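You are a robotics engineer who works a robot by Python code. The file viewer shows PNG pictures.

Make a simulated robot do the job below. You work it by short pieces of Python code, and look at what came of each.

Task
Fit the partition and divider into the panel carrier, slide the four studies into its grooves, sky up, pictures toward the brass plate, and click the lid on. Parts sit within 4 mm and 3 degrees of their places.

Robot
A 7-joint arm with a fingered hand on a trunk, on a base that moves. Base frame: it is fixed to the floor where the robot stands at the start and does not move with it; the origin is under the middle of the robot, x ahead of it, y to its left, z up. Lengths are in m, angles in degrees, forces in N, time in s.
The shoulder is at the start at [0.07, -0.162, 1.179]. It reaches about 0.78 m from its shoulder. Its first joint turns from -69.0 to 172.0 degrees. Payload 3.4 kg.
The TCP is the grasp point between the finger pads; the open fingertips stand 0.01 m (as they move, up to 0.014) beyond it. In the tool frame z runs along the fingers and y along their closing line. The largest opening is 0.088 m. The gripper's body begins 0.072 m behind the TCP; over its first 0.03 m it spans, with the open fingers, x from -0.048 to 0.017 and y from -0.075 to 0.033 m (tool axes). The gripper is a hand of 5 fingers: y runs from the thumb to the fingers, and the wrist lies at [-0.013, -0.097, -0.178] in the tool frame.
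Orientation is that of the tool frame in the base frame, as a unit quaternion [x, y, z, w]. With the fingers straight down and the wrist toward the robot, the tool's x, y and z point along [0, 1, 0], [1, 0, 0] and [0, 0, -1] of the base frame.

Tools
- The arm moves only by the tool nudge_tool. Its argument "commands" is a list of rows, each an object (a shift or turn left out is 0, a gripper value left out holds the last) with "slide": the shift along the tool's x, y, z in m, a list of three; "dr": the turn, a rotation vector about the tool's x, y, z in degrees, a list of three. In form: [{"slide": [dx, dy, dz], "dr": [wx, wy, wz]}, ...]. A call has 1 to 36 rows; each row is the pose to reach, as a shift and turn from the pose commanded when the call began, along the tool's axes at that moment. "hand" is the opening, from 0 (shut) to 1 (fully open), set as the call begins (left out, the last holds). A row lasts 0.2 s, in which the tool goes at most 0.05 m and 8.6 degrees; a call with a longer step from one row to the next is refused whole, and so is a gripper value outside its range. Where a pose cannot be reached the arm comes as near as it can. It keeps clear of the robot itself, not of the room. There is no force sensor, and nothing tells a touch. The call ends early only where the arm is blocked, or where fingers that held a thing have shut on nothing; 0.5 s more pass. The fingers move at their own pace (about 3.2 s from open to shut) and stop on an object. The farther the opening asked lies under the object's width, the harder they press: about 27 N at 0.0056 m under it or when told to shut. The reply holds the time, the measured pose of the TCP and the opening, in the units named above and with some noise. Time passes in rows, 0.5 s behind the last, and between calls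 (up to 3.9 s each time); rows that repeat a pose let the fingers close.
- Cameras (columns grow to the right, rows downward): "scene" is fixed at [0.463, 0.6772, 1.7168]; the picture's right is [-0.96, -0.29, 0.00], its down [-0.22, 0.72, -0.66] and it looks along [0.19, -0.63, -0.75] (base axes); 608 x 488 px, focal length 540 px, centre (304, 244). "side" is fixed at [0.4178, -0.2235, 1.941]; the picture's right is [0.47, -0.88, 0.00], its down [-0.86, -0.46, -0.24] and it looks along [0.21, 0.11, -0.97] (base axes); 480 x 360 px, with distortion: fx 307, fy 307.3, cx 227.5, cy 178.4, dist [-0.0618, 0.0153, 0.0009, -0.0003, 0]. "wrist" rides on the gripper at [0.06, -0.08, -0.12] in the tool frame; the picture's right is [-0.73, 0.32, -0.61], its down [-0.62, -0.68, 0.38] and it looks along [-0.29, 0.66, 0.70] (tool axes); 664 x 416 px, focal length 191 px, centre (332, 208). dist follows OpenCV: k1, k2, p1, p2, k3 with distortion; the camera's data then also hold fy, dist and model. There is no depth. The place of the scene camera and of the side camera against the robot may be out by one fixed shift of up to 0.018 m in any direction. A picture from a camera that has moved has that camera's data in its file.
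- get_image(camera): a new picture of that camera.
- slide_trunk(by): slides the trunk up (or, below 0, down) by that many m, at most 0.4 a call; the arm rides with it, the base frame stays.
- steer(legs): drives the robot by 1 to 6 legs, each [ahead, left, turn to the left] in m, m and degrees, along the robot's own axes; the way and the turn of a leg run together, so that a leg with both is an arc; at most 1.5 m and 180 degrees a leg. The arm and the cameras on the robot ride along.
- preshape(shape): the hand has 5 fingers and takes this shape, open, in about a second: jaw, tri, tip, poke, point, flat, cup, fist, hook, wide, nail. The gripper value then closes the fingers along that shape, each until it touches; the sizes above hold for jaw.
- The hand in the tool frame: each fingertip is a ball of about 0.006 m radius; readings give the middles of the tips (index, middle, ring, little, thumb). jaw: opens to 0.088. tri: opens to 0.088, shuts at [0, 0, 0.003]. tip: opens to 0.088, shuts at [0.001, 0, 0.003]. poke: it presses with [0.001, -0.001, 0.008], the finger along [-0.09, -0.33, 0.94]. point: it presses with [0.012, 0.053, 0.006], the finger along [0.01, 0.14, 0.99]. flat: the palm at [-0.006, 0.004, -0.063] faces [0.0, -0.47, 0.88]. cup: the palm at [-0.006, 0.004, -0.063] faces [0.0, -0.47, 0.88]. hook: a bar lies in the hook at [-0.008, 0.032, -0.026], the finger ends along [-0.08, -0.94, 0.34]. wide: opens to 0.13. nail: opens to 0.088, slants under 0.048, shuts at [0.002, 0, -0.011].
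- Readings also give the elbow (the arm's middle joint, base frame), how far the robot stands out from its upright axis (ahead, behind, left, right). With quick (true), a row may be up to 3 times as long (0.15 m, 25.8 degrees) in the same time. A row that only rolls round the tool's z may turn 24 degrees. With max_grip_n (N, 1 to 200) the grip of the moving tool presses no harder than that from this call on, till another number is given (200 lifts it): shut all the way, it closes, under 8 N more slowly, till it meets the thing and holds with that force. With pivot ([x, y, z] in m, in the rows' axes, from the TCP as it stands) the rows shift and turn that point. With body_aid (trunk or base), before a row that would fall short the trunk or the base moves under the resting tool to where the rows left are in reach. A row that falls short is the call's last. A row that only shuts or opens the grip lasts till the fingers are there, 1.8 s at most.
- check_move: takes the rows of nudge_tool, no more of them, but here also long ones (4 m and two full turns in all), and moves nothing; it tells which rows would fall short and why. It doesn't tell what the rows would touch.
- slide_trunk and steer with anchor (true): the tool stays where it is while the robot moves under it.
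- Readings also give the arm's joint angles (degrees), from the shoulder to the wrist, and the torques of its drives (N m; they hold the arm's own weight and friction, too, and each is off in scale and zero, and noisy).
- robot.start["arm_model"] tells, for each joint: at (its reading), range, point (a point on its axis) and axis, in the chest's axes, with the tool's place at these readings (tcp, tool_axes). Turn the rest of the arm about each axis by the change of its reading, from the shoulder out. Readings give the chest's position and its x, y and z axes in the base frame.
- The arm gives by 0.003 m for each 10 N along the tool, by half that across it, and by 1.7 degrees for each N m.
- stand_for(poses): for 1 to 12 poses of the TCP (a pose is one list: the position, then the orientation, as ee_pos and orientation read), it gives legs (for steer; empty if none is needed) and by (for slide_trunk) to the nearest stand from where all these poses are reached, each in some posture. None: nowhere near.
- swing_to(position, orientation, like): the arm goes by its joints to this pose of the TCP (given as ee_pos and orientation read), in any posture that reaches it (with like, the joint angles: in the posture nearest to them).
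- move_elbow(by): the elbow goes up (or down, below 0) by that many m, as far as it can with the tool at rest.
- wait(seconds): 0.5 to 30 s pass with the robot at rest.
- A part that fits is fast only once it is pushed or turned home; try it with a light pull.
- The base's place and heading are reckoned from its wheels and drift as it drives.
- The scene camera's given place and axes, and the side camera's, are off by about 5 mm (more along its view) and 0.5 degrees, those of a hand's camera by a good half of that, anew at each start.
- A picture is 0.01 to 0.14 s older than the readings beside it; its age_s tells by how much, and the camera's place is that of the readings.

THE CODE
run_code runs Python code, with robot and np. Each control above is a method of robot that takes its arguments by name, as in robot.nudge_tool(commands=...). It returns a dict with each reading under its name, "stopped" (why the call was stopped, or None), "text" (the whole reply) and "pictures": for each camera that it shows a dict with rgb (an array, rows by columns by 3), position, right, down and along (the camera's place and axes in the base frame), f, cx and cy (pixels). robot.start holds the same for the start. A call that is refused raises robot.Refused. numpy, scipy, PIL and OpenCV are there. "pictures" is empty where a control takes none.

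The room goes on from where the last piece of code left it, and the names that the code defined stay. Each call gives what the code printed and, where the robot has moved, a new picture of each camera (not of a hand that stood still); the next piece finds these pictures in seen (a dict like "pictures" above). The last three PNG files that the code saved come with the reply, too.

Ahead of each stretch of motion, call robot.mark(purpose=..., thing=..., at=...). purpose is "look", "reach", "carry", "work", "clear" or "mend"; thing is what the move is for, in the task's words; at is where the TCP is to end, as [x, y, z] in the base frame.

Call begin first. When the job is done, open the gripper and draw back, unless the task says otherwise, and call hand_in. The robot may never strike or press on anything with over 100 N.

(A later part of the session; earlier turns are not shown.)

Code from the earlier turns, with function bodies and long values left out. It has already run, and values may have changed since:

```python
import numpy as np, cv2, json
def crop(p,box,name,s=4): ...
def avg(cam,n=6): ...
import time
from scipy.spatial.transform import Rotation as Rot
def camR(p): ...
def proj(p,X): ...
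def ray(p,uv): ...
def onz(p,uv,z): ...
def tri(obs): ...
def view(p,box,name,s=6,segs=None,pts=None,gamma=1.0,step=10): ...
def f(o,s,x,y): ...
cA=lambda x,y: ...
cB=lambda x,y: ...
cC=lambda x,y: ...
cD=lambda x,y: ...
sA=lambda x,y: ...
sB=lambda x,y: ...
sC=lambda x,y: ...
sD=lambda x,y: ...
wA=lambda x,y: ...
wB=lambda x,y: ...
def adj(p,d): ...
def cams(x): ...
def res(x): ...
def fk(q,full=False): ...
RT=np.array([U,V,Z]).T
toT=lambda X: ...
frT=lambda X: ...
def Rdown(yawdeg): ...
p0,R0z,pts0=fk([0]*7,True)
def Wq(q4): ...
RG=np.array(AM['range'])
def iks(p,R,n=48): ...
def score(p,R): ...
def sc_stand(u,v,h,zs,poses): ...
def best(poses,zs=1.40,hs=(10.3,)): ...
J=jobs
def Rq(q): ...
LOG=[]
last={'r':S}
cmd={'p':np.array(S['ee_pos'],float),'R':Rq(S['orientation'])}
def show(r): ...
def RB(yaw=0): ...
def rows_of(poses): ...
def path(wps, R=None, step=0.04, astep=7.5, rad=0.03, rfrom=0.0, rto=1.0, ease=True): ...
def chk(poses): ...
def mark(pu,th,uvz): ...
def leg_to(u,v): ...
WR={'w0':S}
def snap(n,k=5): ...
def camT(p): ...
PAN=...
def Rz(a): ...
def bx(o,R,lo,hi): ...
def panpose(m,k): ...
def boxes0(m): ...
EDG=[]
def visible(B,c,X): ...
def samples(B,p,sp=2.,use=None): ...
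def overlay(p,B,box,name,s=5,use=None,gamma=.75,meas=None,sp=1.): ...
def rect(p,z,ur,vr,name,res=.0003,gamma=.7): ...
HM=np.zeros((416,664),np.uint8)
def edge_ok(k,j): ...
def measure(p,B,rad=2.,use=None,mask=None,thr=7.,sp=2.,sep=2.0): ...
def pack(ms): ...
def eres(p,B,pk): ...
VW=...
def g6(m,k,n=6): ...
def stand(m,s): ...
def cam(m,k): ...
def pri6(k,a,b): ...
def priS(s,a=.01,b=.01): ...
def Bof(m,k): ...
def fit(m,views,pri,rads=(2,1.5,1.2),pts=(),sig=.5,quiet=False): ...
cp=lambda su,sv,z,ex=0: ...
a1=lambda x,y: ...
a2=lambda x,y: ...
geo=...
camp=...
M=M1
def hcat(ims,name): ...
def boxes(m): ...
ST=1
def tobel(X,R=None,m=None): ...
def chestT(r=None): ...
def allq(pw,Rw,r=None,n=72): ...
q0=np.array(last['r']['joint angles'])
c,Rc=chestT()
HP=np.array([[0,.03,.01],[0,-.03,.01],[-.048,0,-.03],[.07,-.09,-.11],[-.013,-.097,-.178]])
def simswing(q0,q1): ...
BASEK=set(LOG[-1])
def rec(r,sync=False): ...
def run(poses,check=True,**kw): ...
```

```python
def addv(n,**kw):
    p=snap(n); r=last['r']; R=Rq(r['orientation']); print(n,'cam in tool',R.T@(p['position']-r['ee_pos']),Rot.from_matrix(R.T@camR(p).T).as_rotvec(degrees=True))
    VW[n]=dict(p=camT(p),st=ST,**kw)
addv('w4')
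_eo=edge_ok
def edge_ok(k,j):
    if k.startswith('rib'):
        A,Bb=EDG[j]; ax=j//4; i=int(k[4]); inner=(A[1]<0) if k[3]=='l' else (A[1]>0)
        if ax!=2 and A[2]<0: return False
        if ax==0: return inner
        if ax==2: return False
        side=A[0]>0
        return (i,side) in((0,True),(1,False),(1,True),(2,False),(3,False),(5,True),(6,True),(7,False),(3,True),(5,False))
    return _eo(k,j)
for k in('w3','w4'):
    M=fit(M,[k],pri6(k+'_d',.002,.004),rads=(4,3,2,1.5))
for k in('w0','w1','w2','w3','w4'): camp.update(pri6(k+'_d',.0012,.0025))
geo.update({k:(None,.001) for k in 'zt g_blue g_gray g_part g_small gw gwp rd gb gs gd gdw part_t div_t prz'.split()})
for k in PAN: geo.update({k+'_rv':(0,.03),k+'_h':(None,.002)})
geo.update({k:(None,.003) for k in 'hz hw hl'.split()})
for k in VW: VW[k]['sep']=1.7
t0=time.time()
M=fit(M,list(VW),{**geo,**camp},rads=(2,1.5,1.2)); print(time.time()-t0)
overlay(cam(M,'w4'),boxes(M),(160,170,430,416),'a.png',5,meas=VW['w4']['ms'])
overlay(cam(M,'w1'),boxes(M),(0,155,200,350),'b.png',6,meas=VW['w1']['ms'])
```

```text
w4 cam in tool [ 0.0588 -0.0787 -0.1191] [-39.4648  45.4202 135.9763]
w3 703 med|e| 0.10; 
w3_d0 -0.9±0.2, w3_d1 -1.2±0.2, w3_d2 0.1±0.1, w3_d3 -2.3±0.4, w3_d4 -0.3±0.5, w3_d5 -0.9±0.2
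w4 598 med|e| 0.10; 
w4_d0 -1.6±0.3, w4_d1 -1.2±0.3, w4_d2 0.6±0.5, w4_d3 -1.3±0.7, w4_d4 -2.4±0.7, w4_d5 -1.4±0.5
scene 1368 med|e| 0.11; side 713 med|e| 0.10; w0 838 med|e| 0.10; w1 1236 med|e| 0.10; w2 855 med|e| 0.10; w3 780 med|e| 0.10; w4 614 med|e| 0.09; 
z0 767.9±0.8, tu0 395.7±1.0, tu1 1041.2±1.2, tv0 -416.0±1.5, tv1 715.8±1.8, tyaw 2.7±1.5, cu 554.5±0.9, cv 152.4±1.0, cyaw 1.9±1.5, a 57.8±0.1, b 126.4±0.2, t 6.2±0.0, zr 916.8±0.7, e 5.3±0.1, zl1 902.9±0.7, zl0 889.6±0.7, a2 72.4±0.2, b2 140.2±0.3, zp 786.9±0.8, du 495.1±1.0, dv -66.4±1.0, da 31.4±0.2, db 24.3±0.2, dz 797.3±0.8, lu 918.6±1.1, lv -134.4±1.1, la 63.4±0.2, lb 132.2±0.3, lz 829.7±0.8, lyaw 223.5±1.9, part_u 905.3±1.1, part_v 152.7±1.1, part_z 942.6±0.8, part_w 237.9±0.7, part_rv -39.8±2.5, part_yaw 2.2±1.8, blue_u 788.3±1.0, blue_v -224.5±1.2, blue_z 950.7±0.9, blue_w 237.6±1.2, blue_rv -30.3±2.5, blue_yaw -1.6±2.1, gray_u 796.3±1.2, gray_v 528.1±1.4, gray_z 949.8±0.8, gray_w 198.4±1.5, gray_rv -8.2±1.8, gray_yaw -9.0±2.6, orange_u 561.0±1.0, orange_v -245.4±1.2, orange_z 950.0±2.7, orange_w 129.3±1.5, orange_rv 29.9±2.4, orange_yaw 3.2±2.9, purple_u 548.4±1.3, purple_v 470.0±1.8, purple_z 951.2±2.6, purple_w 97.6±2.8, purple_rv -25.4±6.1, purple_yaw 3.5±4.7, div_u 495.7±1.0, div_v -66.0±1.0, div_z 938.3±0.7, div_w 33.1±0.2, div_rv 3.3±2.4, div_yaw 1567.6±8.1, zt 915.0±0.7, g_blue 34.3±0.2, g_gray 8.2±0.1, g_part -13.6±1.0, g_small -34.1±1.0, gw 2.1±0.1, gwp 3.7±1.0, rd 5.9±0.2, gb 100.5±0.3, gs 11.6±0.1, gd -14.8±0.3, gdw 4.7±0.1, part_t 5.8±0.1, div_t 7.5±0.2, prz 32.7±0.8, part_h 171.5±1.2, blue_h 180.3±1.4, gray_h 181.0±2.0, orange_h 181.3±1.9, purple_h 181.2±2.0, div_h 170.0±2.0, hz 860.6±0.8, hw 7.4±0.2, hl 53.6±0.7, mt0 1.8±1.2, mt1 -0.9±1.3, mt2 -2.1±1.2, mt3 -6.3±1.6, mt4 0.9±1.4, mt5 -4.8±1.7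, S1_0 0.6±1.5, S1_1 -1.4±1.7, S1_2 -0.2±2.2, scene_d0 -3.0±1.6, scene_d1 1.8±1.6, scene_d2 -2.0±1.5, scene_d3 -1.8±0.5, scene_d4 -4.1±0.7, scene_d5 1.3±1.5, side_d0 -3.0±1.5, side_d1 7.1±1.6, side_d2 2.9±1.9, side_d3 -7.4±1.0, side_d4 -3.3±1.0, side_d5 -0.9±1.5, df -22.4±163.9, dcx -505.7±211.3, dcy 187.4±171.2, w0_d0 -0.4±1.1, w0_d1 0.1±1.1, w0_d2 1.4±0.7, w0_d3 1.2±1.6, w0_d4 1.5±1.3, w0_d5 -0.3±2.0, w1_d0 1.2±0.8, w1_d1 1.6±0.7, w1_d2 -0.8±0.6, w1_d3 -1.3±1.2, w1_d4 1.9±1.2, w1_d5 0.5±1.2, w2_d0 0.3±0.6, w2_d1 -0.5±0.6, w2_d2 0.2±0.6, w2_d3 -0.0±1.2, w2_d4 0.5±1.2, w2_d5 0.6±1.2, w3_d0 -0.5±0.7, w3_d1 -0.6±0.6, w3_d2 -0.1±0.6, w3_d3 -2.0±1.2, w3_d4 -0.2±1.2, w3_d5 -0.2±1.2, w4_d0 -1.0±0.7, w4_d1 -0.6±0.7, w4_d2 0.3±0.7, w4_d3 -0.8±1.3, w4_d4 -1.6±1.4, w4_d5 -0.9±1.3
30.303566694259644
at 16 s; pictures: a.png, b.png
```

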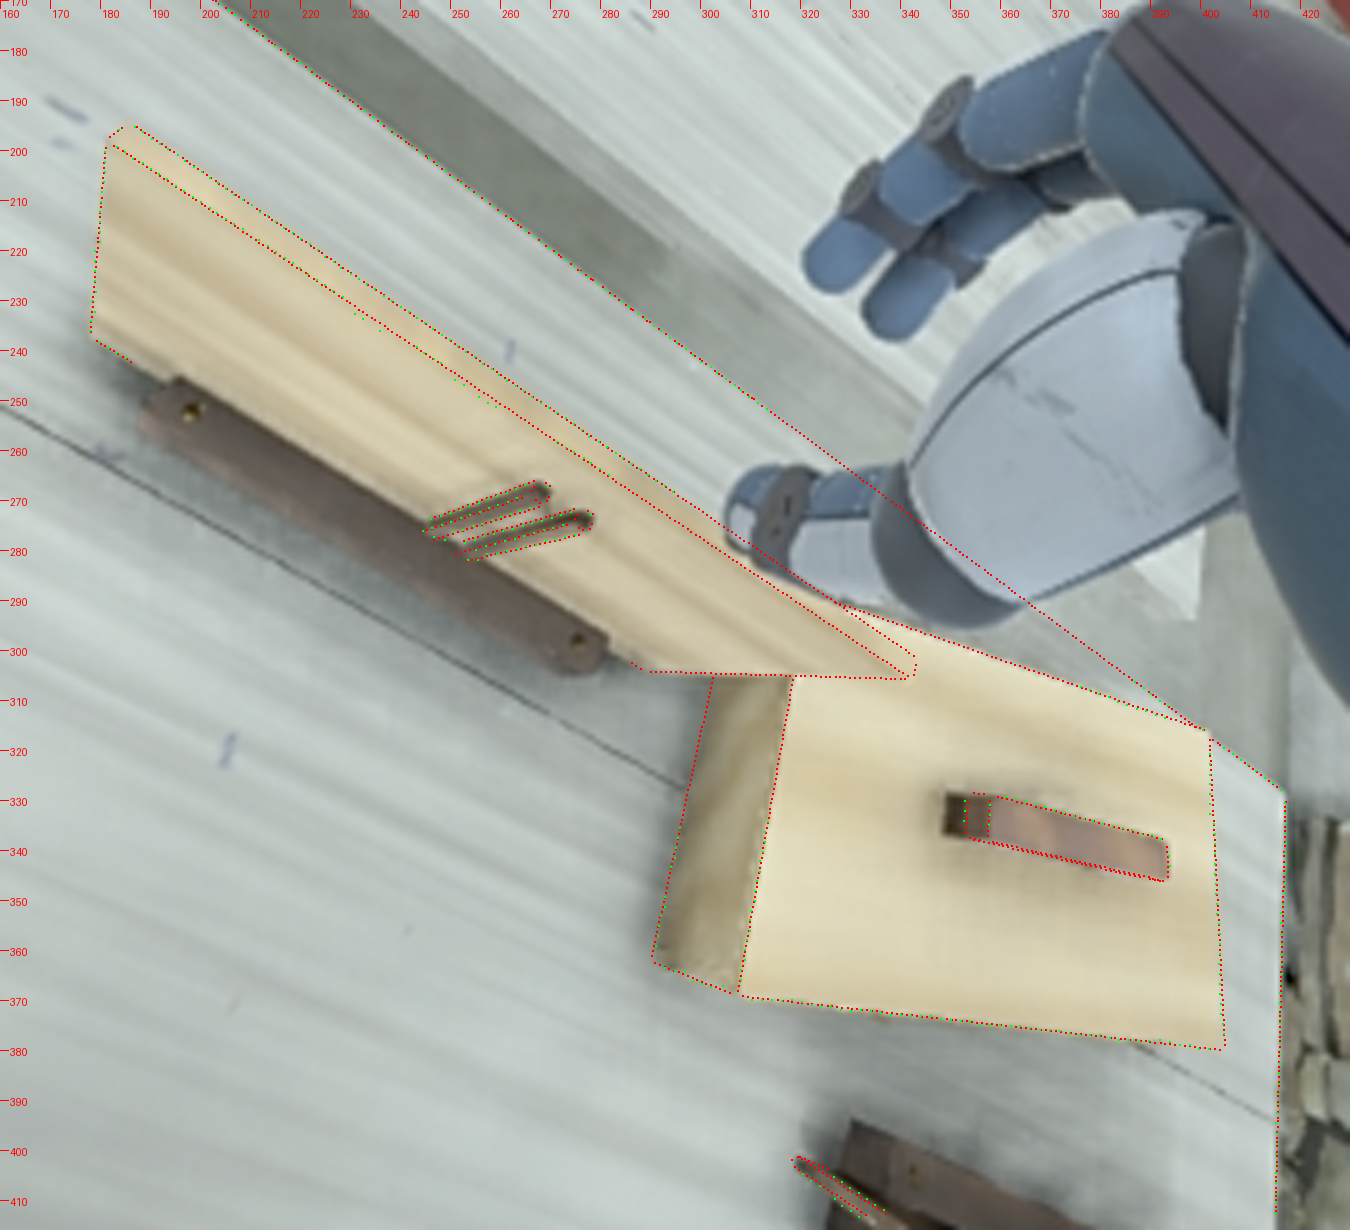

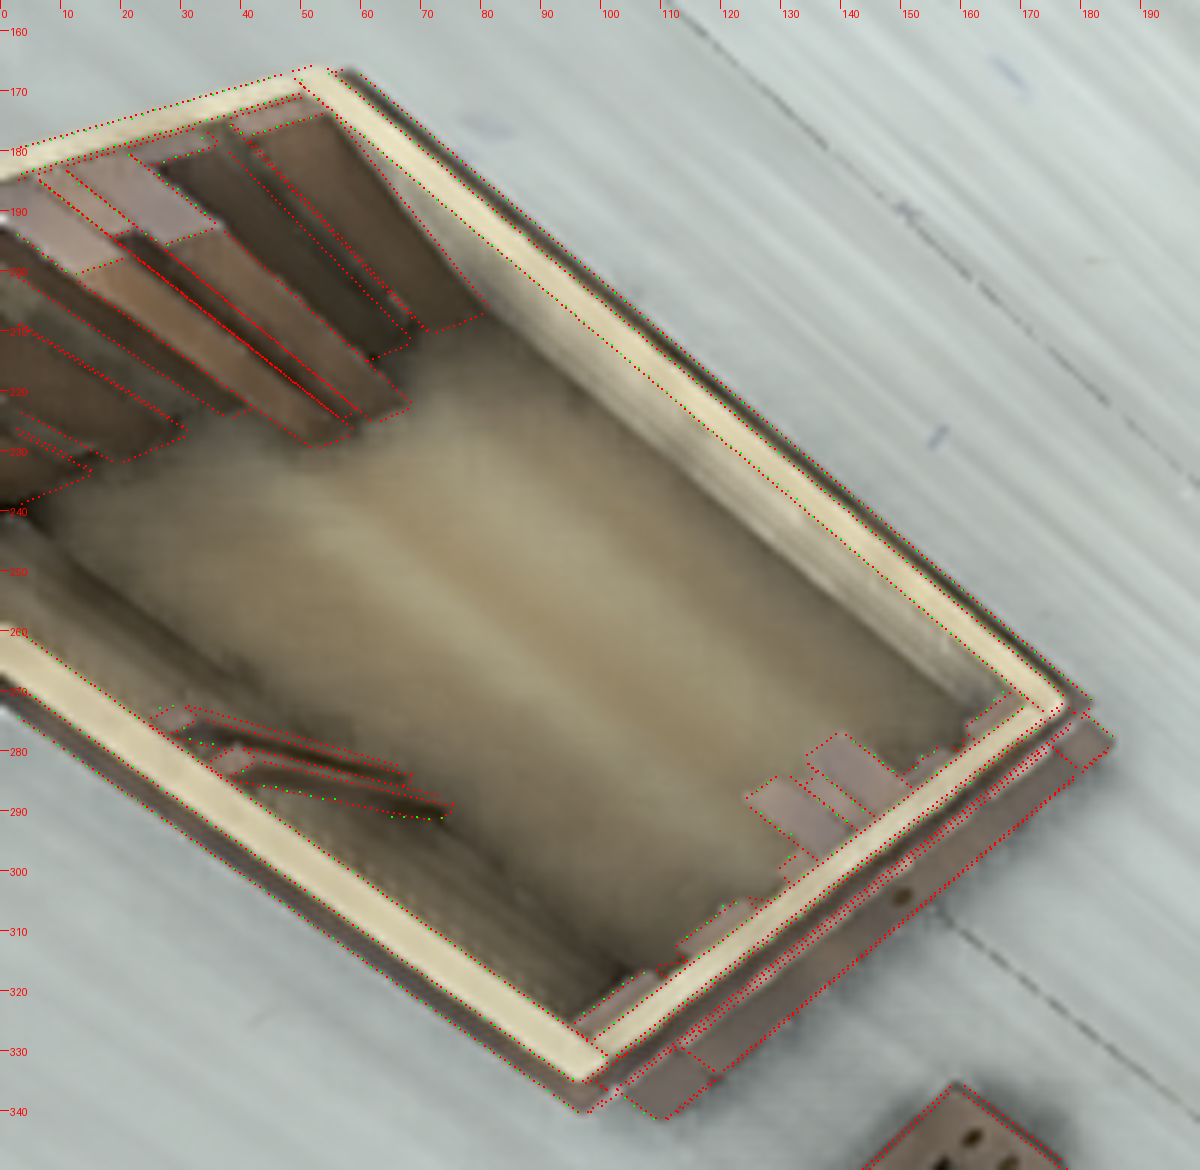

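```python
mark('reach','partition',(.912,.154,.93))
g=tobel((.912,.153,.9295))
r=run(path([g+[-.003,0,.04],g],RB(.1),step=.035,rad=.02))
r=run([(cmd['p'],cmd['R'])],hand=0.0); print(r['fingertips'])
addv('w5')
overlay(cam(M,'w5'),boxes(M),(60,30,430,416),'a.png',3)
```

```text
t 18.4 stop None uvz [0.9114 0.1525 0.9317] yaw,rv,ru [-0.    0.09  0.07] w 0.0289 
  q [44.3, 32.6, -54.6, 51.3, 35.2, -39.3, 34.7] tau [12.56, 3.87, 3.12, 2.45, -0.13, 0.32, -0.06] base [0.3078, 0.2755, -0.2] chest [0.3115, 0.2735, 1.3881]
  EXTRA {"joints allow a turn about the tool's z of": [60.0, -10.0]}
t 20.4 stop None uvz [0.9116 0.1527 0.9319] yaw,rv,ru [-0.    0.09  0.07] w 0.0003 
  q [44.3, 32.6, -54.5, 51.3, 35.3, -39.3, 34.7] tau [11.51, 4.0, 2.76, 2.23, -0.1, 0.37, -0.07] base [0.3078, 0.2755, -0.2] chest [0.3116, 0.2736, 1.3881]
  EXTRA {"joints allow a turn about the tool's z of": [60.0, -10.0]}
[[0.0069, 0.0065, 0.0047], [-0.0077, 0.0064, 0.0034], [-0.0216, -0.0062, -0.0506], [-0.0298, -0.0067, -0.0553], [-0.0005, -0.0047, 0.0031]]
w5 cam in tool [ 0.0598 -0.0789 -0.1199] [-39.3154  45.6145 136.0758]
at 20 s; pictures: scene, wrist, side, a.png
```

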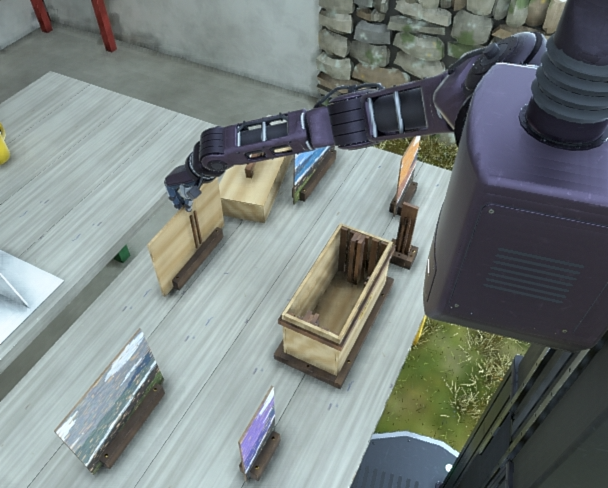

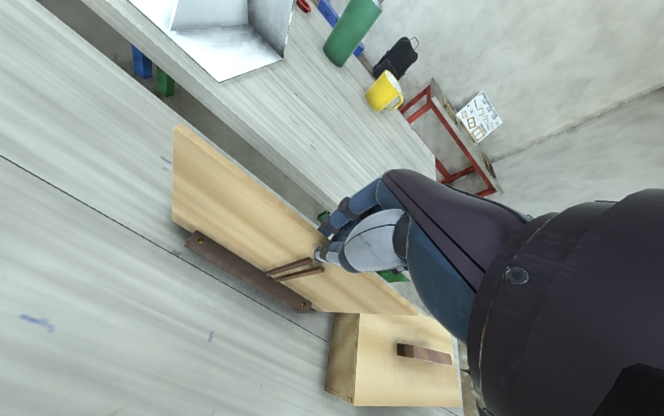

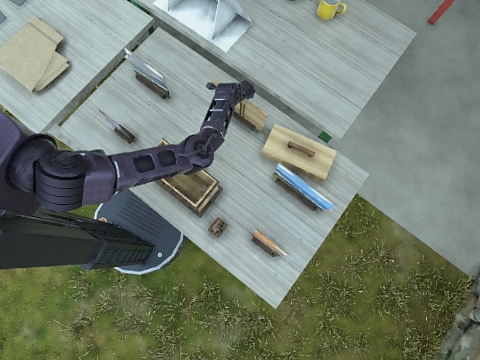

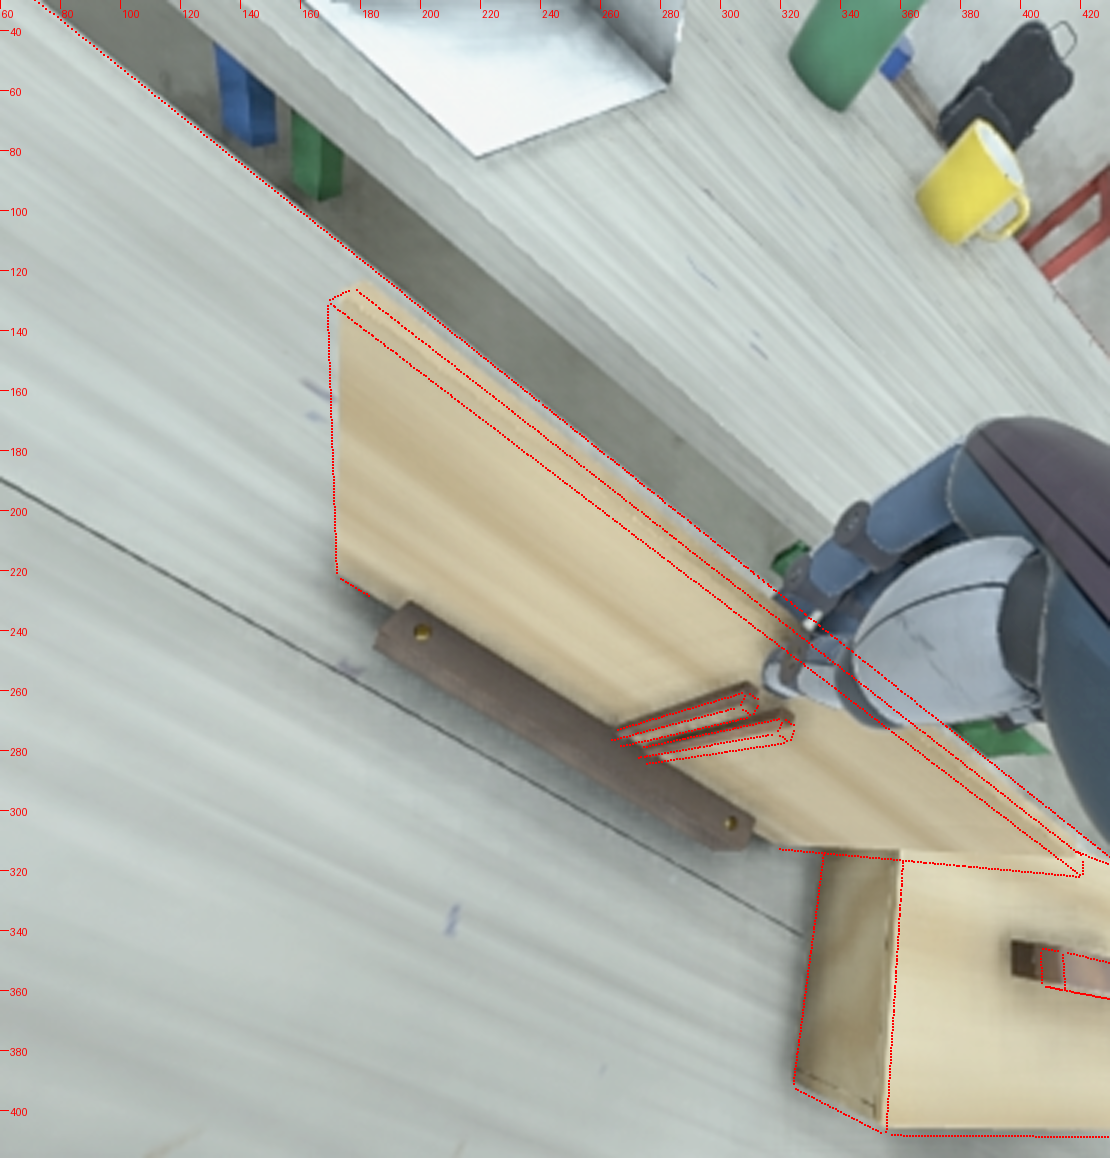

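```python
sc5=avg('scene',4)
q=dict(cam(M,'scene'));q['rgb']=sc5['rgb'];q.pop('spl',None)
r=last['r'];tips=toT(np.array(r['ee_pos'])+np.array(r['fingertips'])@Rq(r['orientation']).T)
view(q,(155,165,225,235),'a.png',12,pts=tips)
view(cam(M,'w5'),(290,200,370,290),'b.png',11,pts=tips)
r4=WR['w4'];tips=toT(np.array(r4['ee_pos'])+np.array(r4['fingertips'])@Rq(r4['orientation']).T)
view(cam(M,'w4'),(290,200,370,290),'c.png',11,pts=tips)
```

```text
at 20 s; pictures: a.png, b.png, c.png
```

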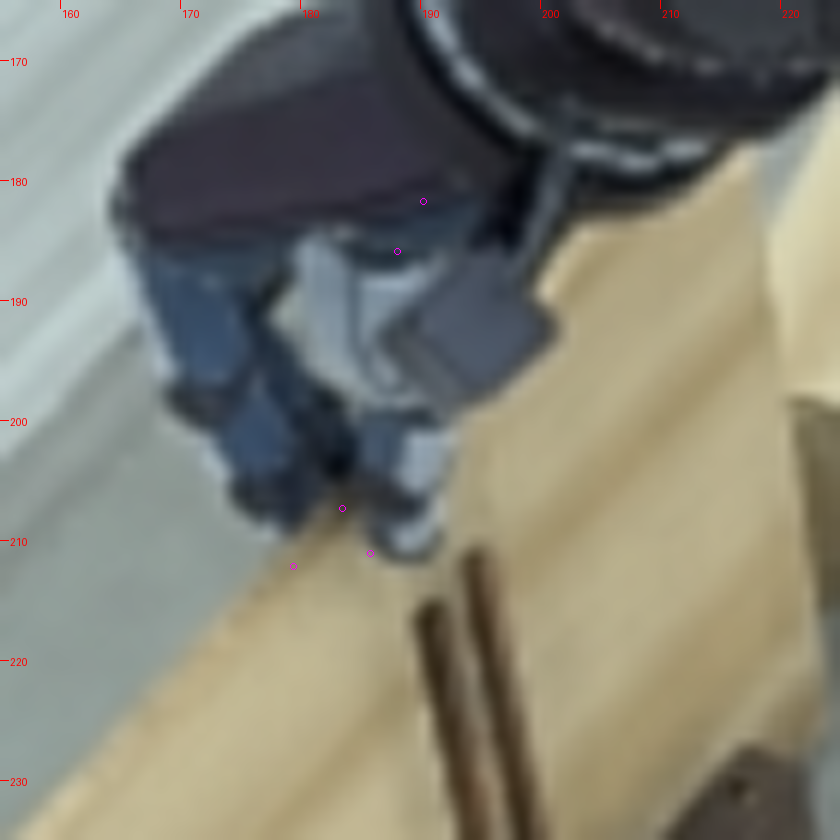

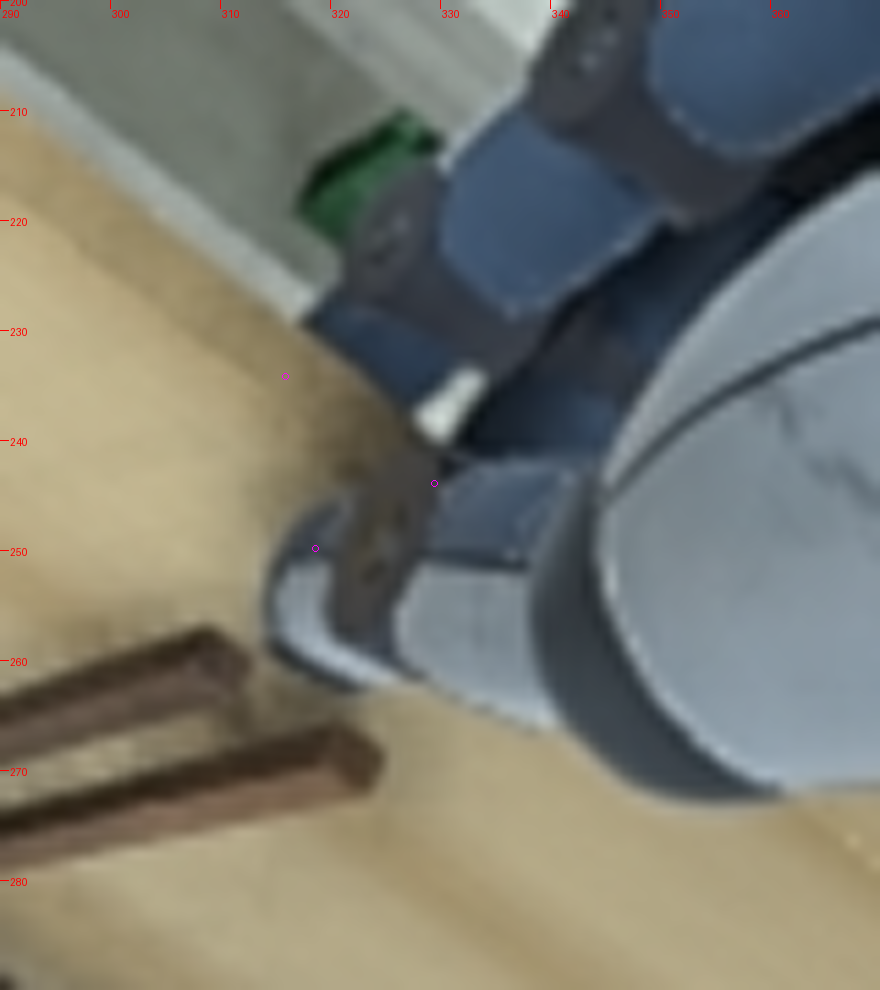

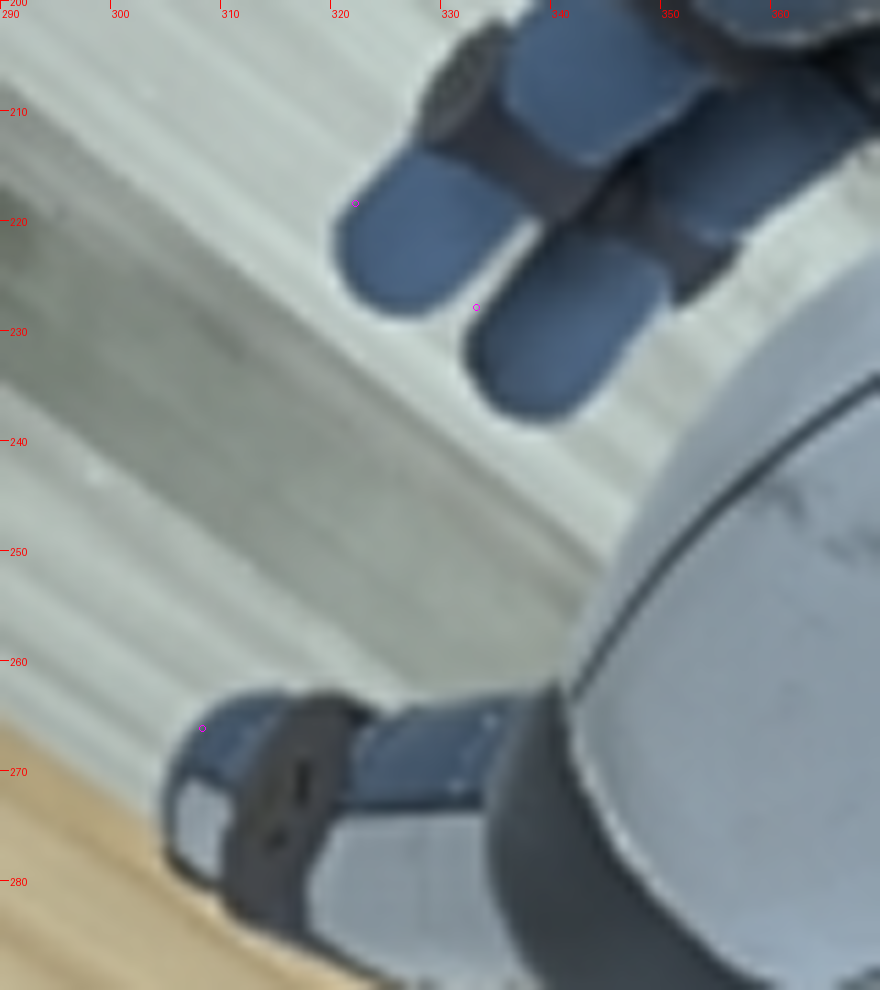

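```python
def qs_at(u,v,zs,P,h=10.1):
    rr={'chest position':frT([u+.003,v-.002,zs]),'chest axes':(RT@Rz(np.radians(h))).T}
    try: L=[(q,E) for q,E in allq(frT(P[:3]),RB(P[3]),rr) if q[5]<0 and q[1]>10 and q[2]<60]
    except TypeError: return 'none'
    if not L: return 'none'
    L.sort(key=lambda a:a[1][2]); return 'lowest elbow %s Ez %.2f'%(np.round(L[0][0]),L[0][1][2])+' | '+str(np.round(min(L,key=lambda a:abs(a[1][2]+.12))[0]))
for zs in(1.388,1.45):
    print(zs,'pre',qs_at(.26,.32,zs,(.80,.2,1.12,0)))
    for st in((.02,.12),(.04,.2)):
        print(st)
        for P in [(.541,.152,1.10,0),(.541,.152,.935,0)]+J['div']+J['orange']: print('  ',P,qs_at(*st,zs,P))
```

```text
1.388 pre lowest elbow [ 50.  55. -57. 115.  37. -81.  63.] Ez -0.12 | [ 50.  55. -57. 115.  37. -81.  63.]
(0.02, 0.12)
   (0.541, 0.152, 1.1, 0) lowest elbow [  83.   31. -103.  109.   40.  -79.   98.] Ez -0.04 | [  83.   31. -103.  109.   40.  -79.   98.]
   (0.541, 0.152, 0.935, 0) lowest elbow [ 21.  12. -39.  86.  -6. -71.  51.] Ez -0.28 | [  67.   22. -115.   86.   25.  -62.  108.]
   (0.496, -0.065, 0.925, 90) lowest elbow [ 17.  35. -12.  70.  74. -81. -87.] Ez -0.24 | [ 55.  55. -97.  70. 133. -43. -98.]
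   (0.496, -0.065, 1.12, 90) lowest elbow [ 33.  63. -31.  97. 100. -79. -60.] Ez -0.12 | [ 33.  63. -31.  97. 100. -79. -60.]
   (0.523, 0.138, 1.12, 90) lowest elbow [ 50.  35. -46.  94.  80. -78. -37.] Ez -0.16 | [ 60.  40. -64.  94.  89. -66. -36.]
   (0.523, 0.138, 0.935, 90) lowest elbow [ 27.  11. -17.  69.  52. -79. -71.] Ez -0.26 | [  66.   31. -108.   69.  122.  -31.  -68.]
   (0.559, -0.244, 0.935, 0) lowest elbow [ 18.  15.  43.  72.  21. -66. -39.] Ez -0.27 | [ 33.  67. -68.  72.  53. -19.  36.]
   (0.559, -0.244, 1.1, 0) lowest elbow [  9.  45.  19.  96.  43. -79.   0.] Ez -0.20 | [  3.  65.   2.  96.  56. -61.  16.]
   (0.523, 0.205, 1.13, 0) lowest elbow [  91.   21. -108.  108.   49.  -80.  106.] Ez -0.00 | [  91.   21. -108.  108.   49.  -80.  106.]
   (0.523, 0.205, 0.945, 0) lowest elbow [ 29.  11. -55.  85.  -3. -77.  64.] Ez -0.26 | [  69.   14. -117.   85.   28.  -66.  112.]
(0.04, 0.2)
   (0.541, 0.152, 1.1, 0) lowest elbow [ 76.  48. -96. 121.  35. -79.  92.] Ez -0.06 | [ 76.  48. -96. 121.  35. -79.  92.]
   (0.541, 0.152, 0.935, 0) lowest elbow [  7.  11. -17.  98.  -6. -69.  30.] Ez -0.30 | [  66.   37. -115.   98.   17.  -61.  108.]
   (0.496, -0.065, 0.925, 90) lowest elbow [ 14.  45. -14.  64.  86. -79. -97.] Ez -0.21 | [  44.   62.  -82.   64.  132.  -53. -107.]
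   (0.496, -0.065, 1.12, 90) lowest elbow [ 20.  71. -20.  93. 108. -81. -73.] Ez -0.09 | [ 20.  71. -20.  93. 108. -81. -73.]
   (0.523, 0.138, 1.12, 90) lowest elbow [ 43.  47. -40. 102.  87. -78. -42.] Ez -0.15 | [ 51.  52. -54. 102.  93. -70. -42.]
   (0.523, 0.138, 0.935, 90) lowest elbow [ 21.  23. -17.  77.  62. -80. -73.] Ez -0.26 | [ 60.  45. -99.  77. 117. -35. -72.]
   (0.559, -0.244, 0.935, 0) lowest elbow [ 21.  24.  51.  59.  26. -65. -51.] Ez -0.25 | [ 22.  68. -53.  59.  98. -18. -16.]
   (0.559, -0.244, 1.1, 0) lowest elbow [  8.  45.  32.  85.  47. -80. -17.] Ez -0.20 | [ -7.  65.  17.  85.  66. -59.  -2.]
   (0.523, 0.205, 1.13, 0) lowest elbow [  92.   36. -111.  122.   44.  -81.  106.] Ez 0.00 | [  92.   36. -111.  122.   44.  -81.  106.]
   (0.523, 0.205, 0.945, 0) lowest elbow [ 11.  11. -30.  99.  -9. -75.  42.] Ez -0.30 | [  68.   28. -118.   99.   20.  -67.  113.]
1.45 pre lowest elbow [ 26.  42. -33. 110.  23. -81.  48.] Ez -0.21 | [ 48.  54. -66. 110.  30. -71.  68.]
(0.02, 0.12)
   (0.541, 0.152, 1.1, 0) lowest elbow [ 62.  31. -87. 103.  26. -81.  88.] Ez -0.13 | [ 66.  31. -93. 103.  28. -79.  92.]
   (0.541, 0.152, 0.935, 0) lowest elbow [ 22.  11. -44.  72.  -8. -59.  57.] Ez -0.28 | [  68.   12. -133.   72.   26.  -49.  123.]
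   (0.496, -0.065, 0.925, 90) lowest elbow [  20.   26.   -4.   52.   64.  -79. -102.] Ez -0.25 | [  67.   38. -145.   52. -163.  -42. -138.]
   (0.496, -0.065, 1.12, 90) lowest elbow [ 25.  57. -27.  92.  94. -77. -67.] Ez -0.15 | [ 33.  62. -41.  92. 100. -70. -68.]
   (0.523, 0.138, 1.12, 90) lowest elbow [ 39.  28. -37.  89.  71. -80. -46.] Ez -0.20 | [ 62.  40. -77.  89.  93. -54. -41.]
   (0.523, 0.138, 0.935, 90) lowest elbow [ 30.  10. -23.  51.  58. -67. -81.] Ez -0.25 | [  64.   21. -123.   51.  158.  -28.  -97.]
   (0.559, -0.244, 0.935, 0) lowest elbow [ 19.  18.  40.  55.  26. -51. -44.] Ez -0.27 | [  56.   55. -120.   55.  -55.   -5.  170.]
   (0.559, -0.244, 1.1, 0) lowest elbow [ 15.  25.  33.  89.  27. -81. -21.] Ez -0.26 | [  6.  68. -16.  89.  55. -45.  21.]
   (0.523, 0.205, 1.13, 0) lowest elbow [  79.   21. -105.  103.   38.  -80.  104.] Ez -0.06 | [  79.   21. -105.  103.   38.  -80.  104.]
   (0.523, 0.205, 0.945, 0) lowest elbow [ 32.  10. -64.  71.  -3. -65.  74.] Ez -0.26 | [  58.   11. -112.   71.   21.  -60.  108.]
(0.04, 0.2)
   (0.541, 0.152, 1.1, 0) lowest elbow [ 50.  45. -75. 114.  22. -80.  80.] Ez -0.15 | [ 61.  46. -89. 114.  25. -77.  89.]
   (0.541, 0.152, 0.935, 0) lowest elbow [  8.  12. -22.  84.  -7. -56.  37.] Ez -0.30 | [  69.   25. -135.   84.   14.  -51.  128.]
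   (0.496, -0.065, 0.925, 90) lowest elbow [  20.   34.   -4.   44.   72.  -81. -113.] Ez -0.23 | [  49.   50. -105.   44.  158.  -52. -127.]
   (0.496, -0.065, 1.12, 90) lowest elbow [ 15.  64. -18.  87. 102. -79. -79.] Ez -0.13 | [ 18.  67. -25.  87. 105. -75. -80.]
   (0.523, 0.138, 1.12, 90) lowest elbow [ 32.  40. -31.  96.  78. -80. -50.] Ez -0.20 | [ 54.  53. -69.  96.  96. -57. -49.]
   (0.523, 0.138, 0.935, 90) lowest elbow [ 21.  11.  -2.  61.  49. -80. -90.] Ez -0.27 | [  72.   27. -144.   61. -164.  -27. -129.]
   (0.559, -0.244, 0.935, 0) lowest elbow [ 24.  28.  50.  36.  32. -50. -62.] Ez -0.23 | [  56.   51. -146.   36. -109.  -23. -114.]
   (0.559, -0.244, 1.1, 0) lowest elbow [ 16.  31.  42.  78.  32. -80. -34.] Ez -0.24 | [ -6.  68.   0.  78.  71. -43.  -2.]
   (0.523, 0.205, 1.13, 0) lowest elbow [  78.   36. -106.  117.   33.  -81.  104.] Ez -0.06 | [  78.   36. -106.  117.   33.  -81.  104.]
   (0.523, 0.205, 0.945, 0) lowest elbow [ 11.  12. -34.  86. -11. -63.  50.] Ez -0.30 | [  71.   17. -136.   86.   20.  -56.  131.]
at 20 s; pictures: none, as the robot has not moved
```

```python
mark('carry','partition',(.541,.152,.936))
r=rec(robot.slide_trunk(by=0.045),True); print(r['fingertips'])
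addv('w6')
```

```text
t 21.5 stop None uvz [0.9117 0.1525 0.9744] yaw,rv,ru [-0.    0.16 -0.01] w 0.0003 
  q [45.0, 32.7, -56.4, 50.7, 36.1, -38.6, 35.3] tau [13.54, 4.07, 3.64, 2.55, -0.26, 0.42, 0.06] base [0.3078, 0.2755, -0.2] chest [0.3119, 0.2739, 1.4332]
[[0.0085, 0.0066, 0.0042], [-0.0077, 0.0064, 0.0034], [-0.0208, -0.0056, -0.0549], [-0.0306, -0.0052, -0.0588], [-0.0005, -0.0047, 0.0031]]
w6 cam in tool [ 0.0583 -0.0786 -0.1208] [-39.2771  45.6005 136.0779]
at 22 s; pictures: scene, wrist, side
```

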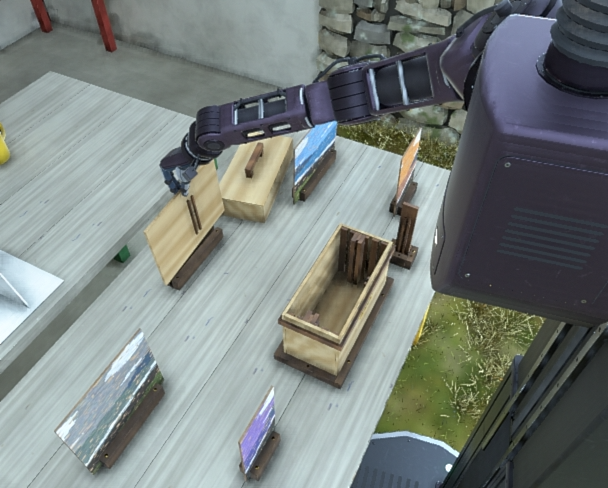

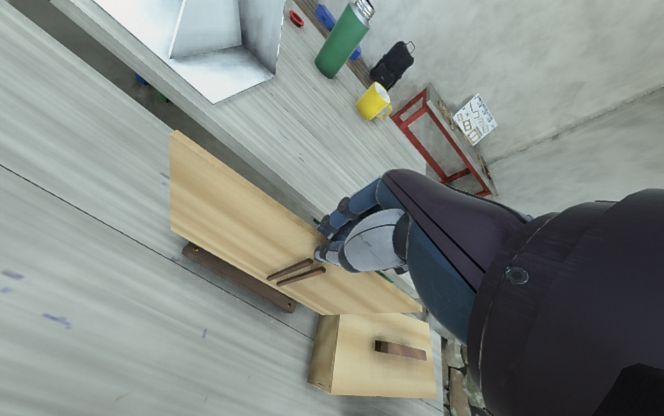

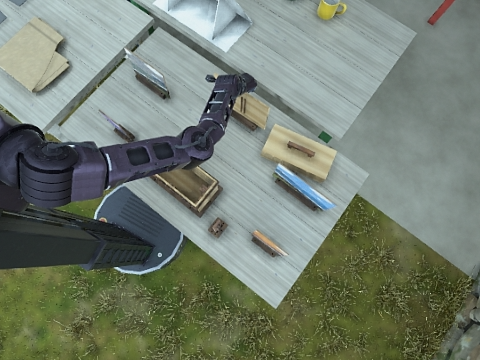

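```python
P6=['_u','_v','_z','_yaw','_rv','_ru']
CT=np.array([.059,-.0788,-.12]); CRv=Rot.from_rotvec([-39.37,45.58,136.07],degrees=True).as_matrix()
def toolpose(m,k):
    p=cam(m,k); d=g6(m,'mt'); Rc=camR(p).T@Rot.from_rotvec(d[3:]).as_matrix().T; pos=p['position']-Rc@d[:3]
    Rt=Rc@CRv.T; return pos-Rt@CT,Rt
def setpose(m,pre,o,R,k=''):
    yaw=np.arctan2(-R[0,1],R[1,1])
    for _ in range(3):
        rv=Rot.from_matrix(R@Rz(yaw).T).as_rotvec(); yaw+=rv[2]
    m.update({pre+'_u':o[0],pre+'_v':o[1],pre+'_z':o[2],pre+'_yaw':yaw,pre+'_ru':rv[0],pre+'_rv':rv[1]})
NOW={}   # part -> prefix of its present pose
def mkB(now):
    now=dict(now)
    def fn(m):
        mm=dict(m)
        for k,pre in now.items():
            for s in P6: mm[k+s]=m[pre+s]
        return boxes(mm)
    return fn
HC=np.zeros((416,664),np.uint8);cv2.fillPoly(HC,[np.array([(664,180),(520,205),(395,163),(345,186),(318,218),(308,245),(310,265),(345,278),(404,276),(420,318),(465,352),(470,416),(664,416)],np.int32)],1)
def robmask(p,r):
    c,Rc=chestT(r); pp,R,pt=fk(r['joint angles'],True); m=np.zeros(p['rgb'].shape[:2],np.uint8)
    Rt=Rq(r['orientation']); e=np.array(r['ee_pos']); T=lambda a:e+Rt@np.array(a); C=lambda a:c+Rc@np.array(a)
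    caps=[(C(pt[1]),C(pt[3]),.07),(C(pt[3]),C(pt[5]),.06),(C(pt[5]),T([-.013,-.01,-.08]),.05),(T([0,0,-.06]),T([0,0,-.015]),.03),(T([.06,-.08,-.12]),T([0,-.06,-.13]),.03),(C([0,0,-.25]),C([0,0,.0]),.2),(C([0,0,0]),C([0,0,.35]),.14),(C([-.1,0,-1.2]),C([-.1,0,0]),.17)]
    for a,b,rad in caps:
        X=toT(np.linspace(a,b,14)); z=(X-p['position'])@camR(p)[2]
        for q,zz,x in zip(proj(p,X),z,X):
            if zz>.05 and abs(q).max()<5000: cv2.circle(m,(int(q[0]),int(q[1])),int(rad*p['f']/zz*np.linalg.norm(x-p['position'])/zz)+1,1,-1)
    return m
_cam=cam
def cam(m,k):
    v=VW[k]
    if 'of' in v: return adj(v['p'],g6(m,v['of']+'_d'))
    return _cam(m,k)
INH={}
def state(n,k=None,new=True,fixed=('scene','side'),closed=True):
    if new: addv(n)
    if k: NOW[k]=k+'@'+n
    VW[n]['B']=mkB(NOW); VW[n]['mask']=HC if closed else HM; VW[n]['sep']=1.7
    for c in fixed:
        p=dict(VW[c]['p']); p.pop('spl',None); p['rgb']=avg(c,4)['rgb']
        VW[n+c]=dict(p=p,of=c,B=mkB(NOW),sep=1.7); VW[n+c]['mask']=robmask(cam(M,n+c),WR[n])
    return [n]+[n+c for c in fixed]
def guess(n,k):
    t,Rt=toolpose(M,n); o,R=INH[k]; setpose(M,k+'@'+n,t+Rt@o,Rt@R)
def priP(pre,a=.004,b=.03): return {pre+s:(None,a if i<3 else b) for i,s in enumerate(P6)}
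def inhand(n,k):
    t,Rt=toolpose(M,n); o,R=panpose(M,k+'@'+n); INH[k]=(Rt.T@(o-t),Rt.T@R)
    print(n,k,'top in tool',INH[k][0]*1e3,'rot(u,v,z)',Rot.from_matrix(Rdown(0)@INH[k][1]).as_rotvec(degrees=True))
    h,w=M[k+'_h'],M[k+'_w']; print('   bottom corners',o+R@[0,-w/2,-h],o+R@[0,w/2,-h],'top',o)
state('w5','part',False,()); VW['w5scene']=dict(p={**VW['scene']['p'],'rgb':sc5['rgb']},of='scene',B=mkB(NOW),sep=1.7); VW['w5scene']['p'].pop('spl',None); VW['w5scene']['mask']=robmask(cam(M,'scene'),WR['w5'])
v6=state('w6','part',False)
INH['part']=(np.array([.003,0,-.012]),Rdown(0).T)
for n,vs in(('w5',['w5','w5scene']),('w6',v6)):
    guess(n,'part'); M=fit(M,vs,{**pri6(n+'_d',.0012,.0025),**priP('part@'+n)},rads=(6,4,3,2,1.5)); inhand(n,'part')
overlay(cam(M,'w6'),Bof(M,'w6'),(150,110,450,416),'a.png',4,meas=VW['w6']['ms'])
overlay(cam(M,'w6scene'),Bof(M,'w6'),(130,130,260,300),'b.png',6,meas=VW['w6scene']['ms'])
```

```text
w5 661 med|e| 0.10; w5scene 671 med|e| 0.10; 
w5_d0 -1.6±0.4, w5_d1 -1.5±0.2, w5_d2 0.5±0.4, w5_d3 -2.1±0.6, w5_d4 -0.8±1.2, w5_d5 -1.0±0.7, part@w5_u 908.3±0.3, part@w5_v 152.3±0.3, part@w5_z 950.0±0.4, part@w5_yaw 3.3±1.0, part@w5_rv -19.9±1.9, part@w5_ru -1.4±1.5
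w5 part top in tool [  2.1155  -2.1921 -17.5501] rot(u,v,z) [-0.0753 -1.1741  0.2453]
   bottom corners [0.9121 0.0331 0.7787] [0.9113 0.271  0.7783] top [0.9083 0.1523 0.95  ]
w6 712 med|e| 0.13; w6scene 782 med|e| 0.10; w6side 556 med|e| 0.10; 
w6_d0 -1.3±0.5, w6_d1 -0.4±0.3, w6_d2 0.3±0.5, w6_d3 -2.2±0.6, w6_d4 -0.2±1.1, w6_d5 -1.3±0.7, part@w6_u 906.6±0.4, part@w6_v 152.7±0.4, part@w6_z 997.3±0.5, part@w6_yaw -4.9±1.6, part@w6_rv -9.6±2.0, part@w6_ru -7.8±2.1
w6 part top in tool [  3.0553  -4.6428 -21.8051] rot(u,v,z) [-0.3692 -0.713  -0.2249]
   bottom corners [0.9076 0.0324 0.8268] [0.9088 0.2703 0.8249] top [0.9066 0.1527 0.9973]
at 22 s; pictures: a.png, b.png
```

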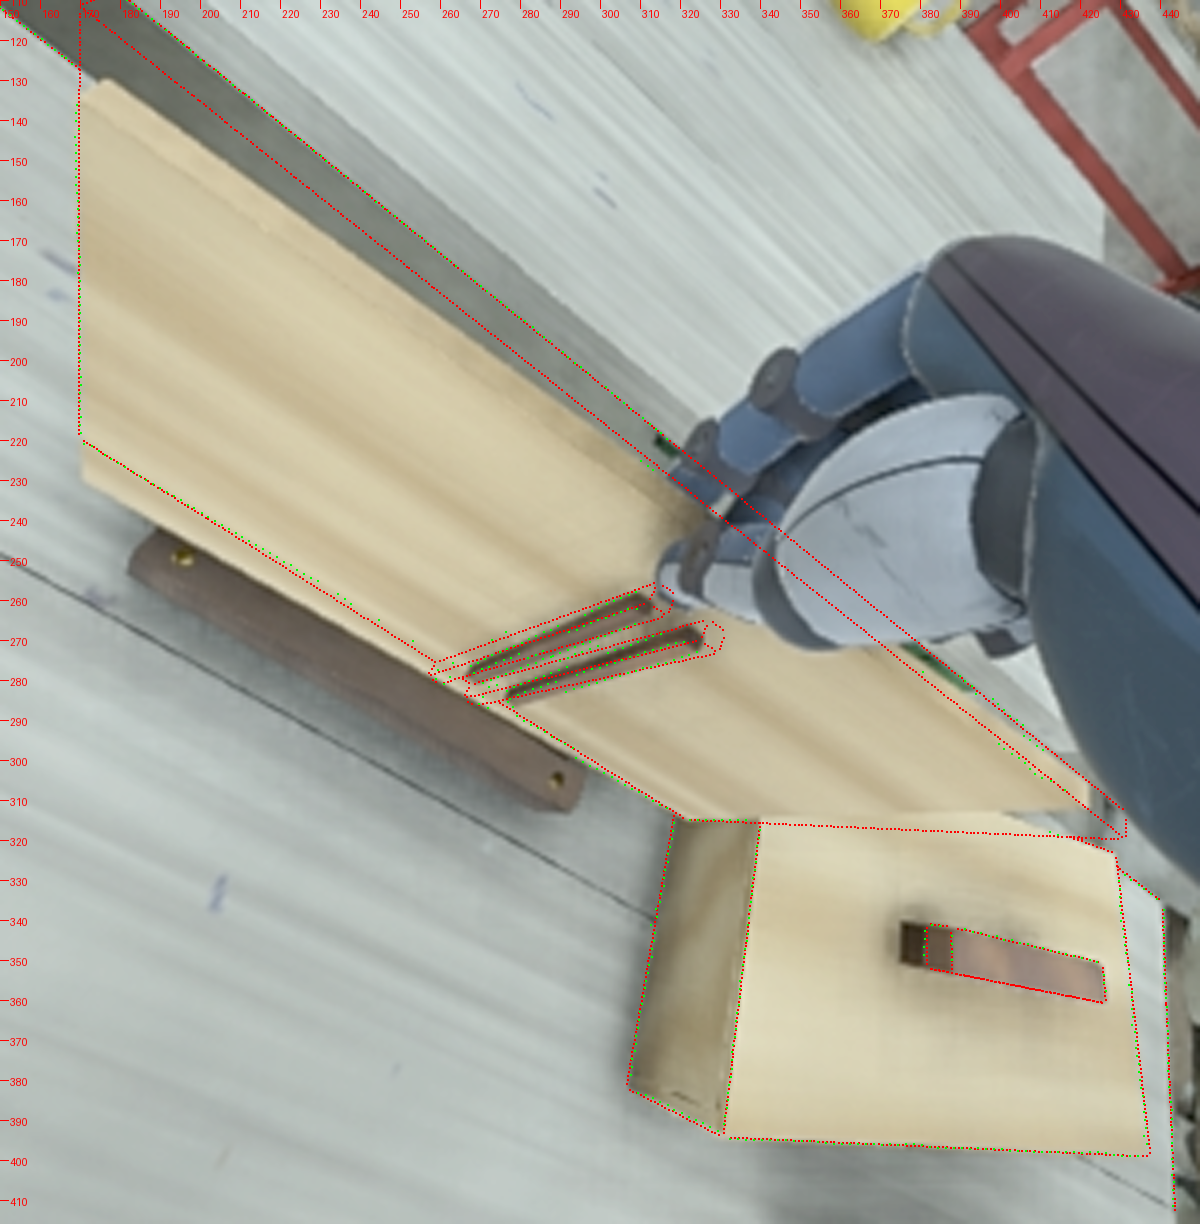

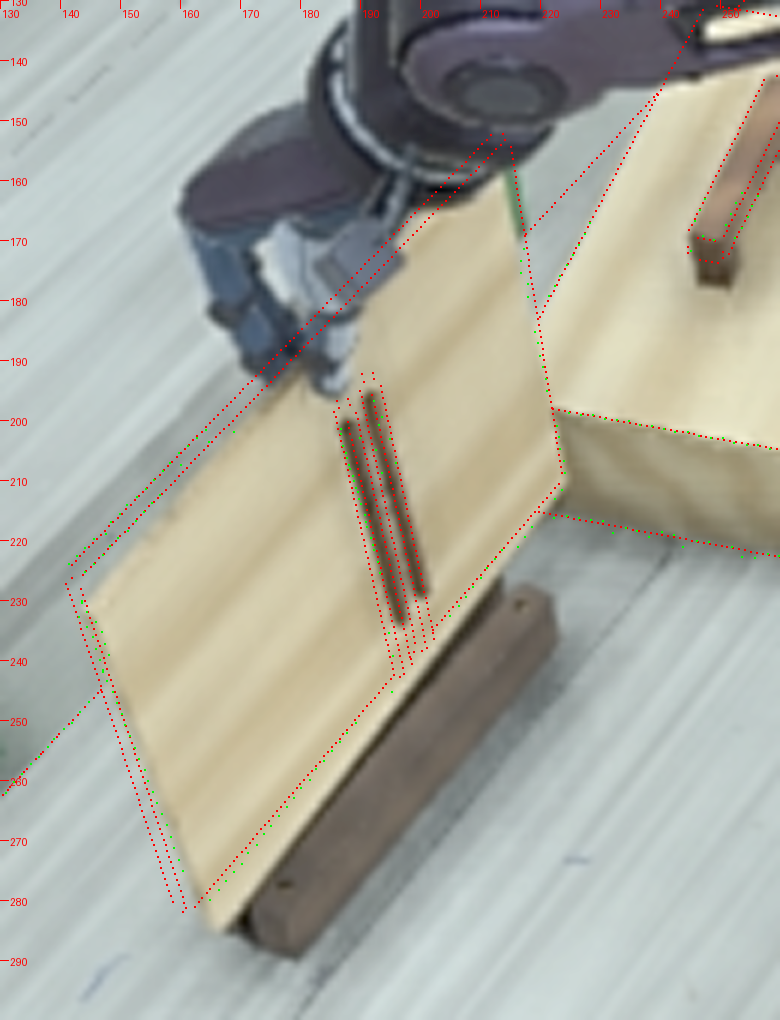

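```python
_bx=boxes
def boxes(m):
    B=_bx(m); o2,R2=panpose(m,'part'); t2=m['part_t']/2
    for s,n in((1,'l'),(-1,'r')):
        B['part_r'+n]=bx(o2,R2,[-t2,m['pgd']+s*m['gdw'],-m['part_h']+.036],[-t2-m['frd'],m['pgd']+s*(m['gdw']+m['fr']),-m['prz']])
    B['table']=bx([0,0,0],Rz(m['tyaw']),[m['tu0'],m['tv0'],m['tz']-.001],[m['tu1'],m['tv1'],m['tz']])
    return B
M['pgd']=M['gd'];M['tz']=M['z0'];M['z0']=.770
def corner(pre,k,su,sv,top):
    def fn(m):
        o,R=panpose(m,pre); return o+R@[su*m[k+'_t']/2,sv*m[k+'_w']/2,0 if top else -m[k+'_h']]
    return fn
a=lambda x,y:f((150,110),4,x,y); b=lambda x,y:f((130,130),6,x,y); pre='part@w6'
pts=[('w6',corner(pre,'part',-1,1,1),a(78,92)),('w6',corner(pre,'part',1,1,1),a(106,78)),('w6',corner(pre,'part',-1,1,0),a(82,478)),('w6',corner(pre,'part',-1,-1,1),a(1090,808)),('w6scene',corner(pre,'part',-1,1,0),b(222,932))]
M=fit(M,v6,priP(pre,.01,.05),rads=(0,),pts=pts,quiet=True)
M=fit(M,v6,{**pri6('w6_d',.0012,.0025),**priP(pre)},rads=(2,1.5,1.2)); inhand('w6','part')
M.update({'part@w5_u':.9115,'part@w5_z':.9426,'part@w5_rv':0})
M=fit(M,['w5','w5scene'],{**pri6('w5_d',.0012,.0025),**priP('part@w5')},rads=(2,1.5,1.2)); inhand('w5','part');inhand('w6','part')
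overlay(cam(M,'w6'),Bof(M,'w6'),(150,110,450,416),'a.png',4,meas=VW['w6']['ms'])
overlay(cam(M,'w6scene'),Bof(M,'w6'),(130,130,260,300),'b.png',6,meas=VW['w6scene']['ms'])
```

```text
w6 827 med|e| 0.10; w6scene 789 med|e| 0.10; w6side 558 med|e| 0.10; 
w6_d0 -1.5±0.4, w6_d1 -0.6±0.2, w6_d2 0.5±0.4, w6_d3 -2.0±0.6, w6_d4 -0.5±1.0, w6_d5 -0.7±0.6, part@w6_u 909.3±0.3, part@w6_v 152.1±0.3, part@w6_z 984.7±0.4, part@w6_yaw 27.8±1.0, part@w6_rv 14.5±1.2, part@w6_ru -40.1±1.5
w6 part top in tool [ 2.653  -1.8285 -8.938 ] rot(u,v,z) [-2.2244  0.7214  1.617 ]
   bottom corners [0.9101 0.0265 0.8181] [0.9034 0.2641 0.8087] top [0.9093 0.1521 0.9847]
w5 763 med|e| 0.13; w5scene 662 med|e| 0.10; 
w5_d0 -2.1±0.3, w5_d1 -1.7±0.2, w5_d2 0.5±0.3, w5_d3 -2.1±0.6, w5_d4 -2.3±0.9, w5_d5 -0.3±0.6, part@w5_u 908.1±0.3, part@w5_v 152.0±0.3, part@w5_z 942.4±0.4, part@w5_yaw 3.0±1.0, part@w5_rv -22.2±1.5, part@w5_ru 1.0±1.6
w5 part top in tool [ 2.0445 -2.1042 -9.8331] rot(u,v,z) [ 0.0555 -1.2185  0.1877]
   bottom corners [0.9123 0.0333 0.7709] [0.9116 0.2711 0.7711] top [0.9081 0.152  0.9424]
w6 part top in tool [ 2.653  -1.8285 -8.938 ] rot(u,v,z) [-2.2244  0.7214  1.617 ]
   bottom corners [0.9101 0.0265 0.8181] [0.9034 0.2641 0.8087] top [0.9093 0.1521 0.9847]
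at 22 s; pictures: a.png, b.png
```

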